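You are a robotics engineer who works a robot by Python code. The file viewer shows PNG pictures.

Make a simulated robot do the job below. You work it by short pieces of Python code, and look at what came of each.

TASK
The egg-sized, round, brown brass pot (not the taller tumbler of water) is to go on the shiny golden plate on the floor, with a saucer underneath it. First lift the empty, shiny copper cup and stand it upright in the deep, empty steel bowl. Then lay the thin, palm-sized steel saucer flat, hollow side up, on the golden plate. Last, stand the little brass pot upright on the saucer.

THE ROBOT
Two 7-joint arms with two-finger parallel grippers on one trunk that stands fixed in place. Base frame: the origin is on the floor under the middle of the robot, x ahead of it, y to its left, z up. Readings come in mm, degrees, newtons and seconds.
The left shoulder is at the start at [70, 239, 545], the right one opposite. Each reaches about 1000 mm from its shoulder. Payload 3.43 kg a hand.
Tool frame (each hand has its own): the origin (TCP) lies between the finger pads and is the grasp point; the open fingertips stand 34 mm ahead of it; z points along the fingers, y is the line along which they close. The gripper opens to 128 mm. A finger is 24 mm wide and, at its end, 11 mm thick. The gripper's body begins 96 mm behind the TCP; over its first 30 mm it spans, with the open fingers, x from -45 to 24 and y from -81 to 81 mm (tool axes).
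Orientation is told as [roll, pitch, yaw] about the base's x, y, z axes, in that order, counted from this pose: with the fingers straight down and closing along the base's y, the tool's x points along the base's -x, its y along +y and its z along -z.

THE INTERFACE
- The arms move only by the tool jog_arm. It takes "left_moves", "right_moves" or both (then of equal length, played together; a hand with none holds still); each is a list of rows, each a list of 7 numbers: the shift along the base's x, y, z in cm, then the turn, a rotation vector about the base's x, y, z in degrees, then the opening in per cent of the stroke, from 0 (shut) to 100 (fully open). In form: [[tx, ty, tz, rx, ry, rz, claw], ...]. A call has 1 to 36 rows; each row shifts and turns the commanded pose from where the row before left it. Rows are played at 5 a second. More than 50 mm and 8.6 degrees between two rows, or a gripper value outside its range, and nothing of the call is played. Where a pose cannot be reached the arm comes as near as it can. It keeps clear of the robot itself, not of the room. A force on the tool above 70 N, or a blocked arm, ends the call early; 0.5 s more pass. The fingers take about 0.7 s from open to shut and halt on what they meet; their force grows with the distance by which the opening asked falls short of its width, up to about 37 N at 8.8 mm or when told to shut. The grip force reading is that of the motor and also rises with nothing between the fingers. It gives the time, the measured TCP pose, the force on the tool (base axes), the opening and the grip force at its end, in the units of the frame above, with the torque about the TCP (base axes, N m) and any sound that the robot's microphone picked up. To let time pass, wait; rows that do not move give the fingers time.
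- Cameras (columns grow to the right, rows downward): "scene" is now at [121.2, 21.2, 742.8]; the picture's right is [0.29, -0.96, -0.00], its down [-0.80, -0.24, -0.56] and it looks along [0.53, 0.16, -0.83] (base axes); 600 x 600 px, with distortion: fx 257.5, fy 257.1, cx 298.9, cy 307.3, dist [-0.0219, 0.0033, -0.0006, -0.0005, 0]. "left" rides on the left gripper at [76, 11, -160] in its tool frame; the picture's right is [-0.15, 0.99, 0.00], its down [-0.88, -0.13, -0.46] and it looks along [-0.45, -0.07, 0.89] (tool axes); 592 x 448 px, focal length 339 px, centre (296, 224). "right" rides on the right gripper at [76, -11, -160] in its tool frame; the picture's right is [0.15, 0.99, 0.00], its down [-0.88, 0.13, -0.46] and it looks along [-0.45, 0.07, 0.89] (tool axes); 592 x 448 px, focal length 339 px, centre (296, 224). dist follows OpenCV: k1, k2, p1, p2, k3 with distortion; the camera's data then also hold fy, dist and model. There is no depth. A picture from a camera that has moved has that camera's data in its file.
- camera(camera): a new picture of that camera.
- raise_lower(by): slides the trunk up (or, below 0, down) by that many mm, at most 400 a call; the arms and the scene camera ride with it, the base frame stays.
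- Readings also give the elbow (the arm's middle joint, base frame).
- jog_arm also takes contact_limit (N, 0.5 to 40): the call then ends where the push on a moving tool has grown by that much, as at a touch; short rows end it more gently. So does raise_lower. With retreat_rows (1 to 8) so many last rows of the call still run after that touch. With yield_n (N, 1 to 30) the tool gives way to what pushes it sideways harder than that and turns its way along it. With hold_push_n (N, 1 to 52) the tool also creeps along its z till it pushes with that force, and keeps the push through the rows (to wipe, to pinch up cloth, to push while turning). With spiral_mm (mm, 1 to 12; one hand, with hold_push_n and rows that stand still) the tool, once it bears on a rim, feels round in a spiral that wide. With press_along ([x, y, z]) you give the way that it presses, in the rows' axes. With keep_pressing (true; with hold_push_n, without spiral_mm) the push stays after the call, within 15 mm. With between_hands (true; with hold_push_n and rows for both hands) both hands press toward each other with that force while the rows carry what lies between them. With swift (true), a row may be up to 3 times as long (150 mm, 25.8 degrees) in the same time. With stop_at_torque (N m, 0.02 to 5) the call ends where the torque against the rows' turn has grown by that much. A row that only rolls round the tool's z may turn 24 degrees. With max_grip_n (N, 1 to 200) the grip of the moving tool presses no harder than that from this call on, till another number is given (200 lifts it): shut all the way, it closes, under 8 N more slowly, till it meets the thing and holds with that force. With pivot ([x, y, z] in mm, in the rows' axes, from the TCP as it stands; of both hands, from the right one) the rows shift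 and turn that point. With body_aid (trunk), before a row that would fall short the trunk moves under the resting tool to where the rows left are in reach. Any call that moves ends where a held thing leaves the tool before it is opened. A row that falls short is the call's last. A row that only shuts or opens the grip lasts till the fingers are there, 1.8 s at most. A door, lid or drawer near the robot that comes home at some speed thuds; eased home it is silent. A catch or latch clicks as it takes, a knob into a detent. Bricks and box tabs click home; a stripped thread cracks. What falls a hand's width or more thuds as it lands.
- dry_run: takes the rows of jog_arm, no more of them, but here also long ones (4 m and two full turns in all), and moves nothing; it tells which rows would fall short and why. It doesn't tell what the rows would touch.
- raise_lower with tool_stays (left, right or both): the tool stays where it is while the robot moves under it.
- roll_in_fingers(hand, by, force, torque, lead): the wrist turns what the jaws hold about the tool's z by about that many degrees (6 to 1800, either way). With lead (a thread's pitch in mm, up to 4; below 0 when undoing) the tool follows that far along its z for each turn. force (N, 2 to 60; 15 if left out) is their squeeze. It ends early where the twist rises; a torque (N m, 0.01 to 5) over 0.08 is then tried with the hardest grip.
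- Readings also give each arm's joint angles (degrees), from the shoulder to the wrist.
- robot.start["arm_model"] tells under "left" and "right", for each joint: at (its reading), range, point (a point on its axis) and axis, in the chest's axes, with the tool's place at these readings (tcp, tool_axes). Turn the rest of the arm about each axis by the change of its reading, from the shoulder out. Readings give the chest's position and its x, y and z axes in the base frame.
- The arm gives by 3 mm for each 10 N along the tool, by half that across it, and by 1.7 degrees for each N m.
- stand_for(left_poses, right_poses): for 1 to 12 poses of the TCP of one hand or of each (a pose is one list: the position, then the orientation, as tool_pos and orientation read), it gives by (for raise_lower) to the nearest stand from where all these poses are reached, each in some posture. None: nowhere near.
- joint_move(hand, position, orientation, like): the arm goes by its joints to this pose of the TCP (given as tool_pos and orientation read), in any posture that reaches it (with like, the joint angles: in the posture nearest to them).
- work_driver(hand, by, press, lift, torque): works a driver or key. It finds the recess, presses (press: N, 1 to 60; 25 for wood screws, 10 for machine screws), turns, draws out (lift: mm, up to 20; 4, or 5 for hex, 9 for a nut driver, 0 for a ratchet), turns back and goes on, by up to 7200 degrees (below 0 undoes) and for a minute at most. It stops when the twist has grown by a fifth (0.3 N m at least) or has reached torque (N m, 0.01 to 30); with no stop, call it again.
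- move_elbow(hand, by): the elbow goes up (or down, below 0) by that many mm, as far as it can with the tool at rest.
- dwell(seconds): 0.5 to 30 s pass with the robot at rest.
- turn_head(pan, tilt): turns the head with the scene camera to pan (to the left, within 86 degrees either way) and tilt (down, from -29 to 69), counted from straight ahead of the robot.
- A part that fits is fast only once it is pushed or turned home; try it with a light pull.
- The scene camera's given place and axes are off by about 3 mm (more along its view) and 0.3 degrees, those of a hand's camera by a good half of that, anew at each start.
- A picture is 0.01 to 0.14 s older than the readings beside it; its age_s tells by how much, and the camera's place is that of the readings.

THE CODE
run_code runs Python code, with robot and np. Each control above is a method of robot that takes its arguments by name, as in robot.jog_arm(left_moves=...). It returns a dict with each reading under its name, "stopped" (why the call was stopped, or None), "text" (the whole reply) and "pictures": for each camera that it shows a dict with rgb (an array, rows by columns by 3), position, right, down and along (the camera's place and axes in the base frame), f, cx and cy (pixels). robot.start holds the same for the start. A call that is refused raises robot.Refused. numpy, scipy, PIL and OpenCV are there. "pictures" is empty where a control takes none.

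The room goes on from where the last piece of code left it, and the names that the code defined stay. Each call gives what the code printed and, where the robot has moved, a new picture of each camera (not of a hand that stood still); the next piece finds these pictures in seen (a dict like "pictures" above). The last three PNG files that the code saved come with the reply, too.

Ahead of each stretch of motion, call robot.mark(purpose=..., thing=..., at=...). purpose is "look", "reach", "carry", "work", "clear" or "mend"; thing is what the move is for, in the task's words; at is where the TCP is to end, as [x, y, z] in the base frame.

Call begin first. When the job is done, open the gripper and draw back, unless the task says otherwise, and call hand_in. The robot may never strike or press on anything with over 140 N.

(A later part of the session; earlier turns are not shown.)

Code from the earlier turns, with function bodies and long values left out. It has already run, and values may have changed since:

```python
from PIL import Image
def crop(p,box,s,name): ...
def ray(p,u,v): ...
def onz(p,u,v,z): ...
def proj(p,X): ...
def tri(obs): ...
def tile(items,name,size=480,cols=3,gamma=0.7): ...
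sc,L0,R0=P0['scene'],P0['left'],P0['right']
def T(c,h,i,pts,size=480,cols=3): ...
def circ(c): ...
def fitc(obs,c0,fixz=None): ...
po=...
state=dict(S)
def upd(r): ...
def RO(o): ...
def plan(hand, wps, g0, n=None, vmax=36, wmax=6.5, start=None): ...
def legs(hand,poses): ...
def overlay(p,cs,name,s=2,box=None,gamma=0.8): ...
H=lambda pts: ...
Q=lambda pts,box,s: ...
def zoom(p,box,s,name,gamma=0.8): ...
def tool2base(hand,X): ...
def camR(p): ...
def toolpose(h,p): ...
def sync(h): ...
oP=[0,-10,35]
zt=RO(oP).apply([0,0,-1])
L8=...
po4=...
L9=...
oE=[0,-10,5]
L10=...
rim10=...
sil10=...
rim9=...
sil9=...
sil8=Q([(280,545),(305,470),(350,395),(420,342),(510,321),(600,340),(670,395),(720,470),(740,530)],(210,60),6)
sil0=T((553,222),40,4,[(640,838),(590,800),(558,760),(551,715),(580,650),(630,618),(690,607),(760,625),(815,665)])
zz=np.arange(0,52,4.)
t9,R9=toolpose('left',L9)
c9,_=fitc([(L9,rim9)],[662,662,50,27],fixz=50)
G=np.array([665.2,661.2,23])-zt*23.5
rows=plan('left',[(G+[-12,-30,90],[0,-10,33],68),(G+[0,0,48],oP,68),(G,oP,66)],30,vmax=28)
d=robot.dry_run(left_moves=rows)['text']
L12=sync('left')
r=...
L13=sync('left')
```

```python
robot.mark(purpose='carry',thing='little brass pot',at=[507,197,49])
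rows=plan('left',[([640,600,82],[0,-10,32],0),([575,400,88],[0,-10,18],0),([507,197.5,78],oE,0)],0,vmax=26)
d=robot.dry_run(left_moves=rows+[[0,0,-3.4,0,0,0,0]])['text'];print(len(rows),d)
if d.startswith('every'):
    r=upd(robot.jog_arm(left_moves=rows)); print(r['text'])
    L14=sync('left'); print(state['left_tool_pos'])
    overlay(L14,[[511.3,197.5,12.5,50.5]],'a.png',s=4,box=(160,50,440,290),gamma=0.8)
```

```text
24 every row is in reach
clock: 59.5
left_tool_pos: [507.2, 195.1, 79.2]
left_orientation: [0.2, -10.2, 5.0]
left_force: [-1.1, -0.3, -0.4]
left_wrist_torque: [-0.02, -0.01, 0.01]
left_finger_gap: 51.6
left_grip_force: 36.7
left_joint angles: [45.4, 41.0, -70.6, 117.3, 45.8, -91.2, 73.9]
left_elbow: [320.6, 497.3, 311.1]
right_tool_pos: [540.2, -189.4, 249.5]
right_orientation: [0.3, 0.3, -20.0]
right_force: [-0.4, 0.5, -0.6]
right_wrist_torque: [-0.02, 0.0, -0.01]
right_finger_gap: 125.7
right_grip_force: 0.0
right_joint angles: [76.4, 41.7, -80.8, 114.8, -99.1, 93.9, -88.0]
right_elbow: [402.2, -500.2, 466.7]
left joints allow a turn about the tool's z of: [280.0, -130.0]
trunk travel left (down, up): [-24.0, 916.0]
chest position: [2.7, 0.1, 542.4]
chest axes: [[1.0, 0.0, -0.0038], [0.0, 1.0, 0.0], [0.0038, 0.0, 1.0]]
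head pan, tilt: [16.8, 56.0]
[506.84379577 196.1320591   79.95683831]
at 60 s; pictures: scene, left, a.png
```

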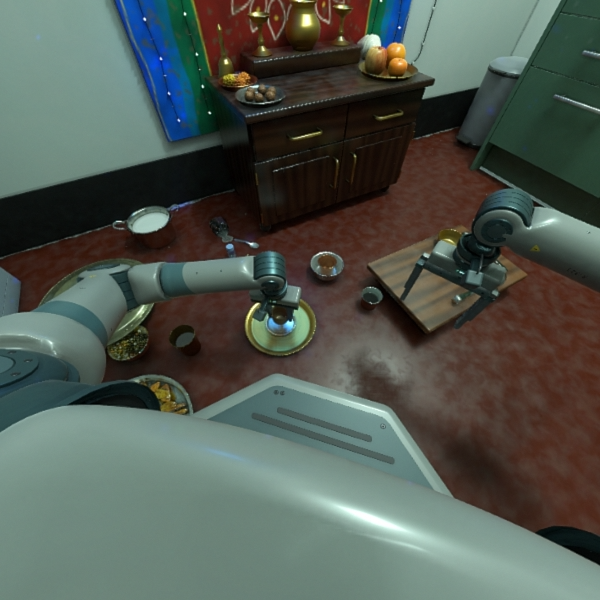

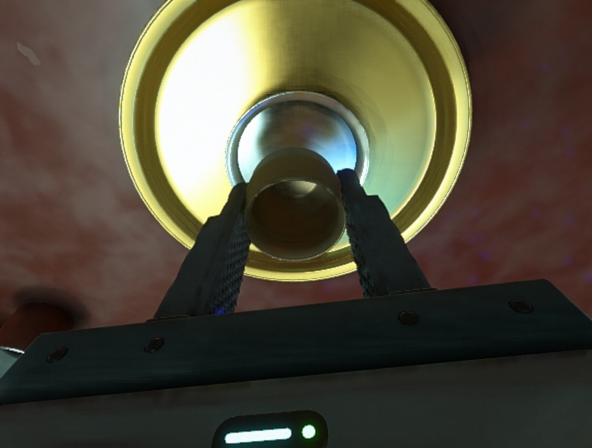

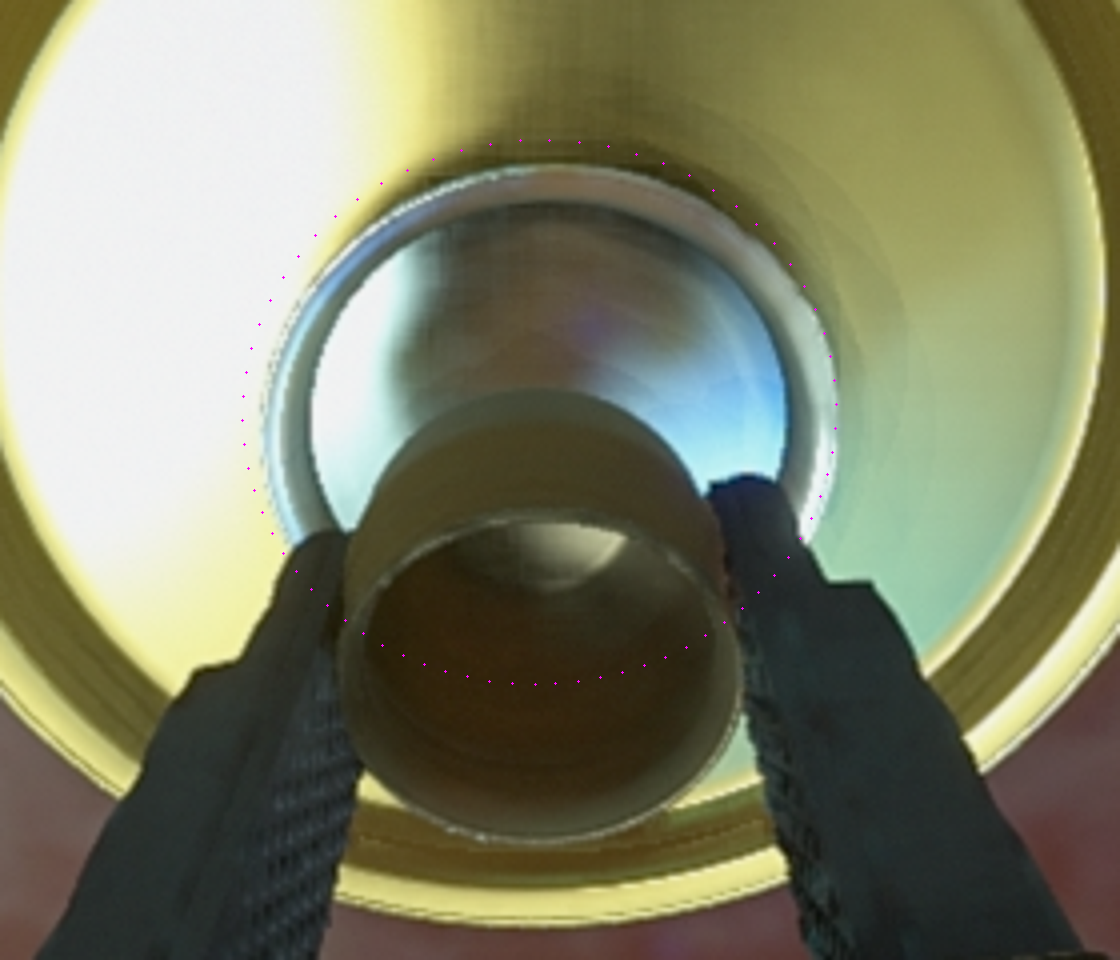

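```python
cs,e=fitc([(L14,Q([(262,420),(290,310),(390,208),(550,162),(700,200),(805,295),(837,420),(815,530),(285,540)],(160,50),4))],[511,198,12,50],fixz=12)
t=np.array(state['left_tool_pos'])
cp,e2=fitc([(L14,Q([(337,665),(365,595),(440,530),(540,507),(640,525),(715,585),(745,675),(720,765),(640,828),(540,846),(430,823),(360,755)],(160,50),4))],[511,198,83,27],fixz=t[2]+4)
print(cs,e,cp,e2)
dx=np.clip(cs[:2]-cp[:2],-4,4); print(dx)
rows=plan('left',[([t[0]+dx[0],t[1]+dx[1],58],state['left_orientation'],0)],0,vmax=14)
r=upd(robot.jog_arm(left_moves=rows)); print(r['left_tool_pos'],r['left_force'],r['stopped'])
r=upd(robot.jog_arm(left_moves=[[0,0,-0.2,0,0,0,0]]*9,contact_limit=3)); print(r['text'])
```

```text
[514.  199.   12.   49.7] 0.34 [510.  196.   84.   26.8] 0.77
[4. 3.]
[511.6, 201.0, 56.4] [-0.1, 0.0, -0.3] None
clock: 62.0
left_tool_pos: [512.4, 200.1, 52.7]
left_orientation: [0.2, -10.1, 5.0]
left_force: [-0.6, 0.7, -0.1]
left_wrist_torque: [-0.01, -0.01, 0.05]
left_finger_gap: 51.6
left_grip_force: 37.1
left_joint angles: [43.6, 40.8, -71.2, 114.1, 43.9, -88.0, 72.2]
left_elbow: [314.5, 496.8, 300.9]
right_tool_pos: [540.2, -189.4, 249.3]
right_orientation: [0.3, 0.3, -20.0]
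right_force: [0.5, -0.4, 0.3]
right_wrist_torque: [-0.01, 0.02, 0.0]
right_finger_gap: 125.7
right_grip_force: 0.0
right_joint angles: [76.4, 41.7, -80.8, 114.7, -99.1, 93.9, -88.1]
right_elbow: [402.2, -500.2, 466.7]
left joints allow a turn about the tool's z of: [280.0, -130.0]
trunk travel left (down, up): [-23.0, 917.0]
chest position: [2.6, 0.1, 542.4]
chest axes: [[1.0, 0.0, -0.0038], [0.0, 1.0, 0.0], [0.0038, 0.0, 1.0]]
head pan, tilt: [16.8, 56.0]
stopped in row 4 (left hand): the force on the tool changed by as much as was asked; the commanded pose now lies on the row's line, as far along as the tool got
at 62 s; pictures: scene, left
```

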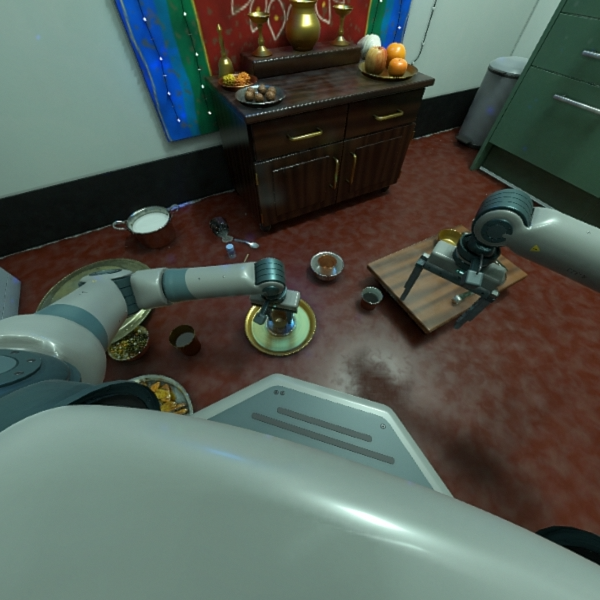

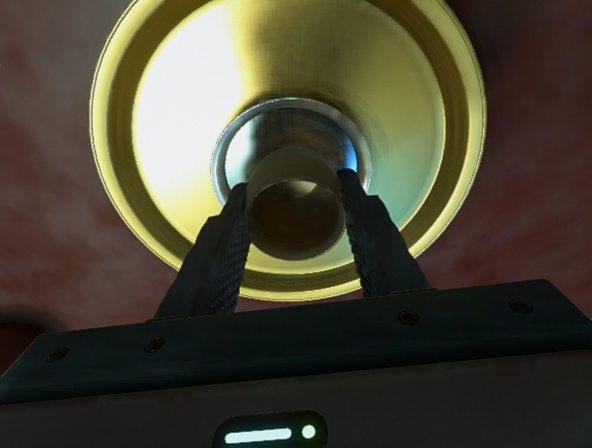

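```python
r=upd(robot.dwell(seconds=1.0)); print(r['left_mean force'],r['left_tool_pos'])
L15=sync('left'); print(state['left_tool_pos'])
overlay(L15,[cs],'a.png',s=5,box=(190,80,410,280),gamma=0.7)
```

```text
[0.02, -0.13, -0.11] [512.5, 199.7, 53.9]
[510.6275938  200.30279411  53.40480083]
at 63 s; pictures: scene, a.png
```

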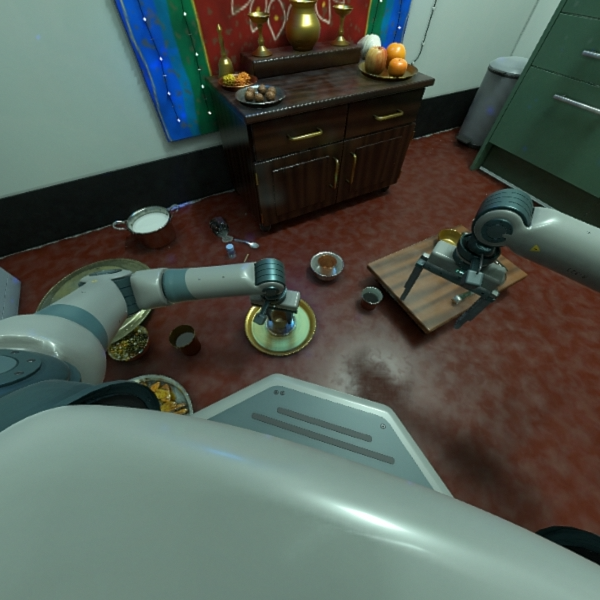

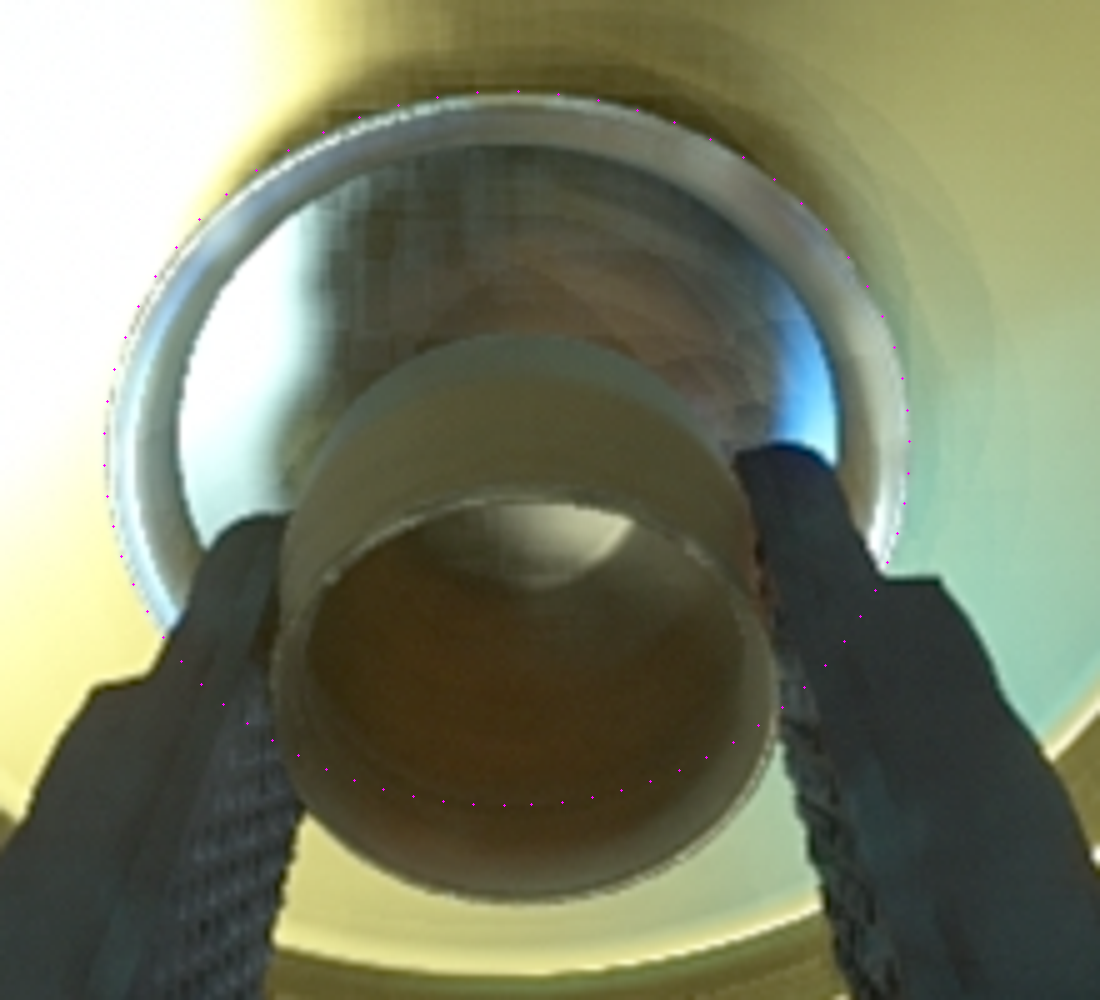

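```python
robot.mark(purpose='clear',thing='little brass pot',at=[480,310,250])
r=upd(robot.jog_arm(left_moves=[[0,0,0,0,0,0,60]])); print(r['left_finger_gap'],r['left_force'])
t=np.array(state['left_tool_pos'])
rows=plan('left',[(t+[-3,0,55],oE,66),(t+[-12,25,130],[0,-6,4],90),([480,310,250],[0,0,0],100)],60,vmax=32)
d=robot.dry_run(left_moves=rows)['text'];print(d)
if d.startswith('every'):
    r=upd(robot.jog_arm(left_moves=rows)); print(r['text'])
S8=robot.camera(camera='scene')['pictures']['scene']; L16=sync('left')
u,v=proj(L16,[513,199,25])[0]
tile([(S8,(281,323),42),(L16,(int(u),int(v)),70),(S8,(327,266),24)],'a.png',size=520)
Image.fromarray(np.hstack([sc['rgb'][170:430,20:560],])).resize((1080,520)).save('b.png')
Image.fromarray(S8['rgb'][170:430,20:560]).resize((1080,520)).save('c.png')
```

```text
76.4 [-0.4, -0.4, -0.3]
every row is in reach
clock: 66.3
left_tool_pos: [479.6, 311.3, 248.3]
left_orientation: [-0.3, 0.1, -0.1]
left_force: [-0.9, -0.3, -0.5]
left_wrist_torque: [-0.02, 0.01, 0.02]
left_finger_gap: 125.7
left_grip_force: 0.0
left_joint angles: [57.1, 57.5, -57.4, 125.2, 78.3, -102.6, 61.3]
left_elbow: [291.2, 584.0, 420.7]
right_tool_pos: [540.2, -189.3, 249.5]
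right_orientation: [0.3, 0.3, -20.0]
right_force: [0.4, -0.1, 0.4]
right_wrist_torque: [0.0, 0.01, -0.04]
right_finger_gap: 125.7
right_grip_force: 0.2
right_joint angles: [76.6, 41.7, -80.7, 114.8, -98.9, 94.0, -88.0]
right_elbow: [403.4, -501.1, 469.1]
left joints allow a turn about the tool's z of: [230.0, -110.0]
trunk travel left (down, up): [-23.0, 917.0]
chest position: [2.1, 1.2, 540.0]
chest axes: [[1.0, 0.0, -0.0037], [0.0, 1.0, -0.0005], [0.0037, 0.0005, 1.0]]
head pan, tilt: [16.8, 56.0]
at 66 s; pictures: scene, left, a.png, b.png, c.png
```

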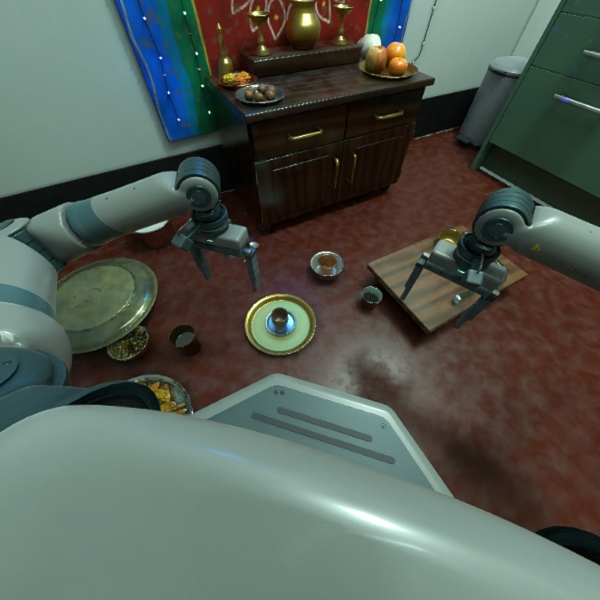

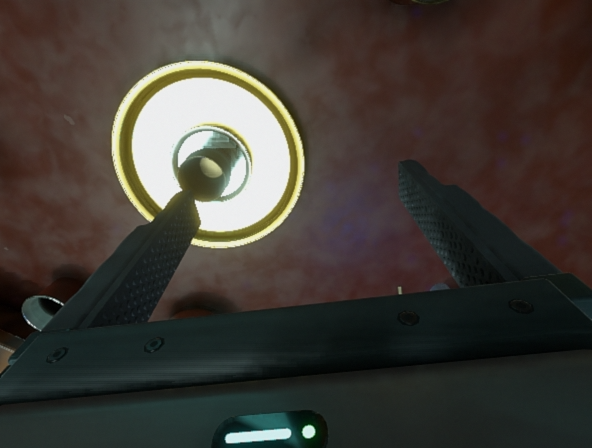

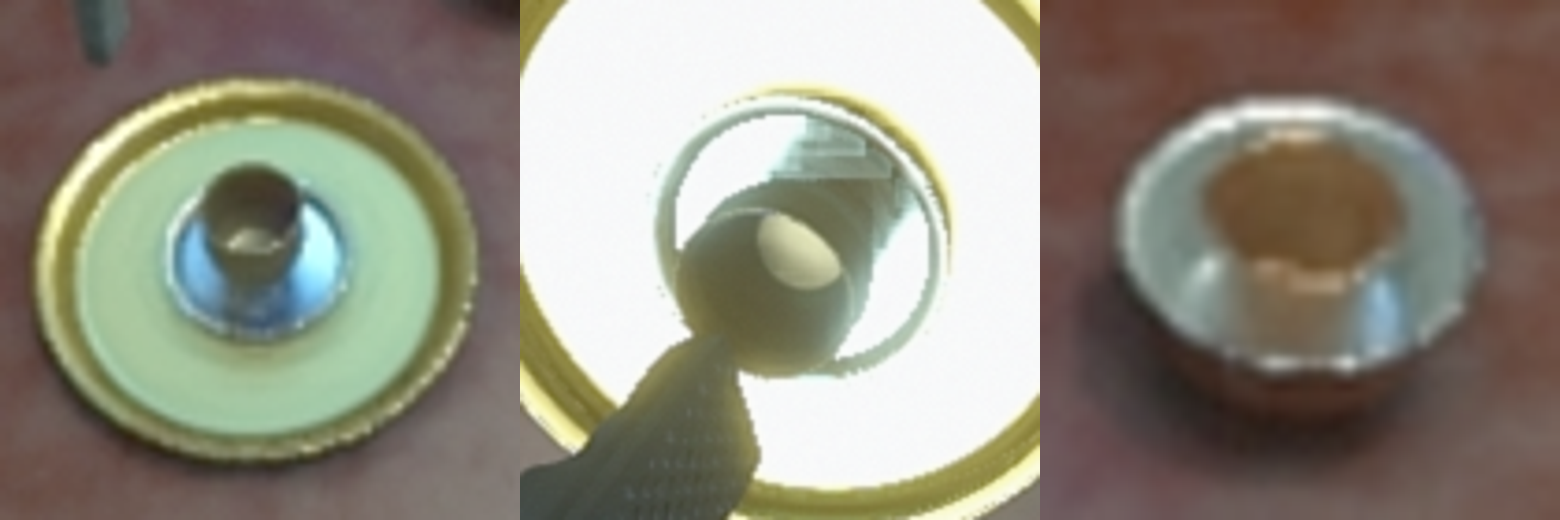

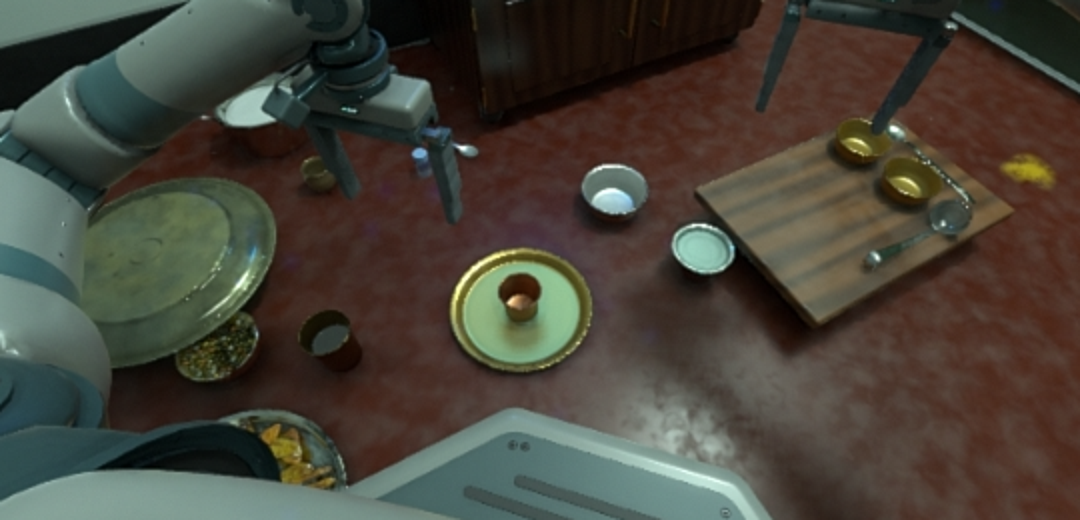

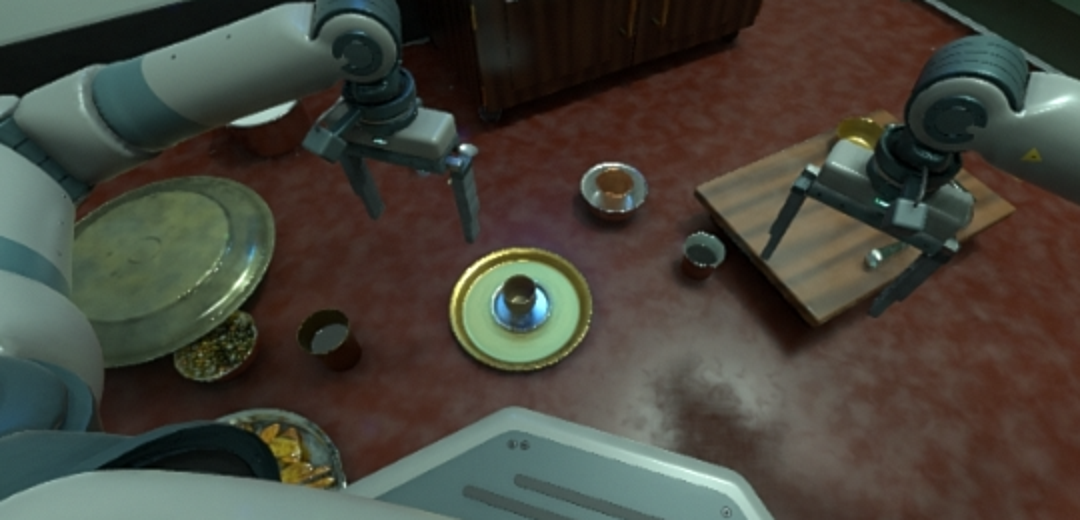

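Request:
hand_in()

```text
Handed in.
```

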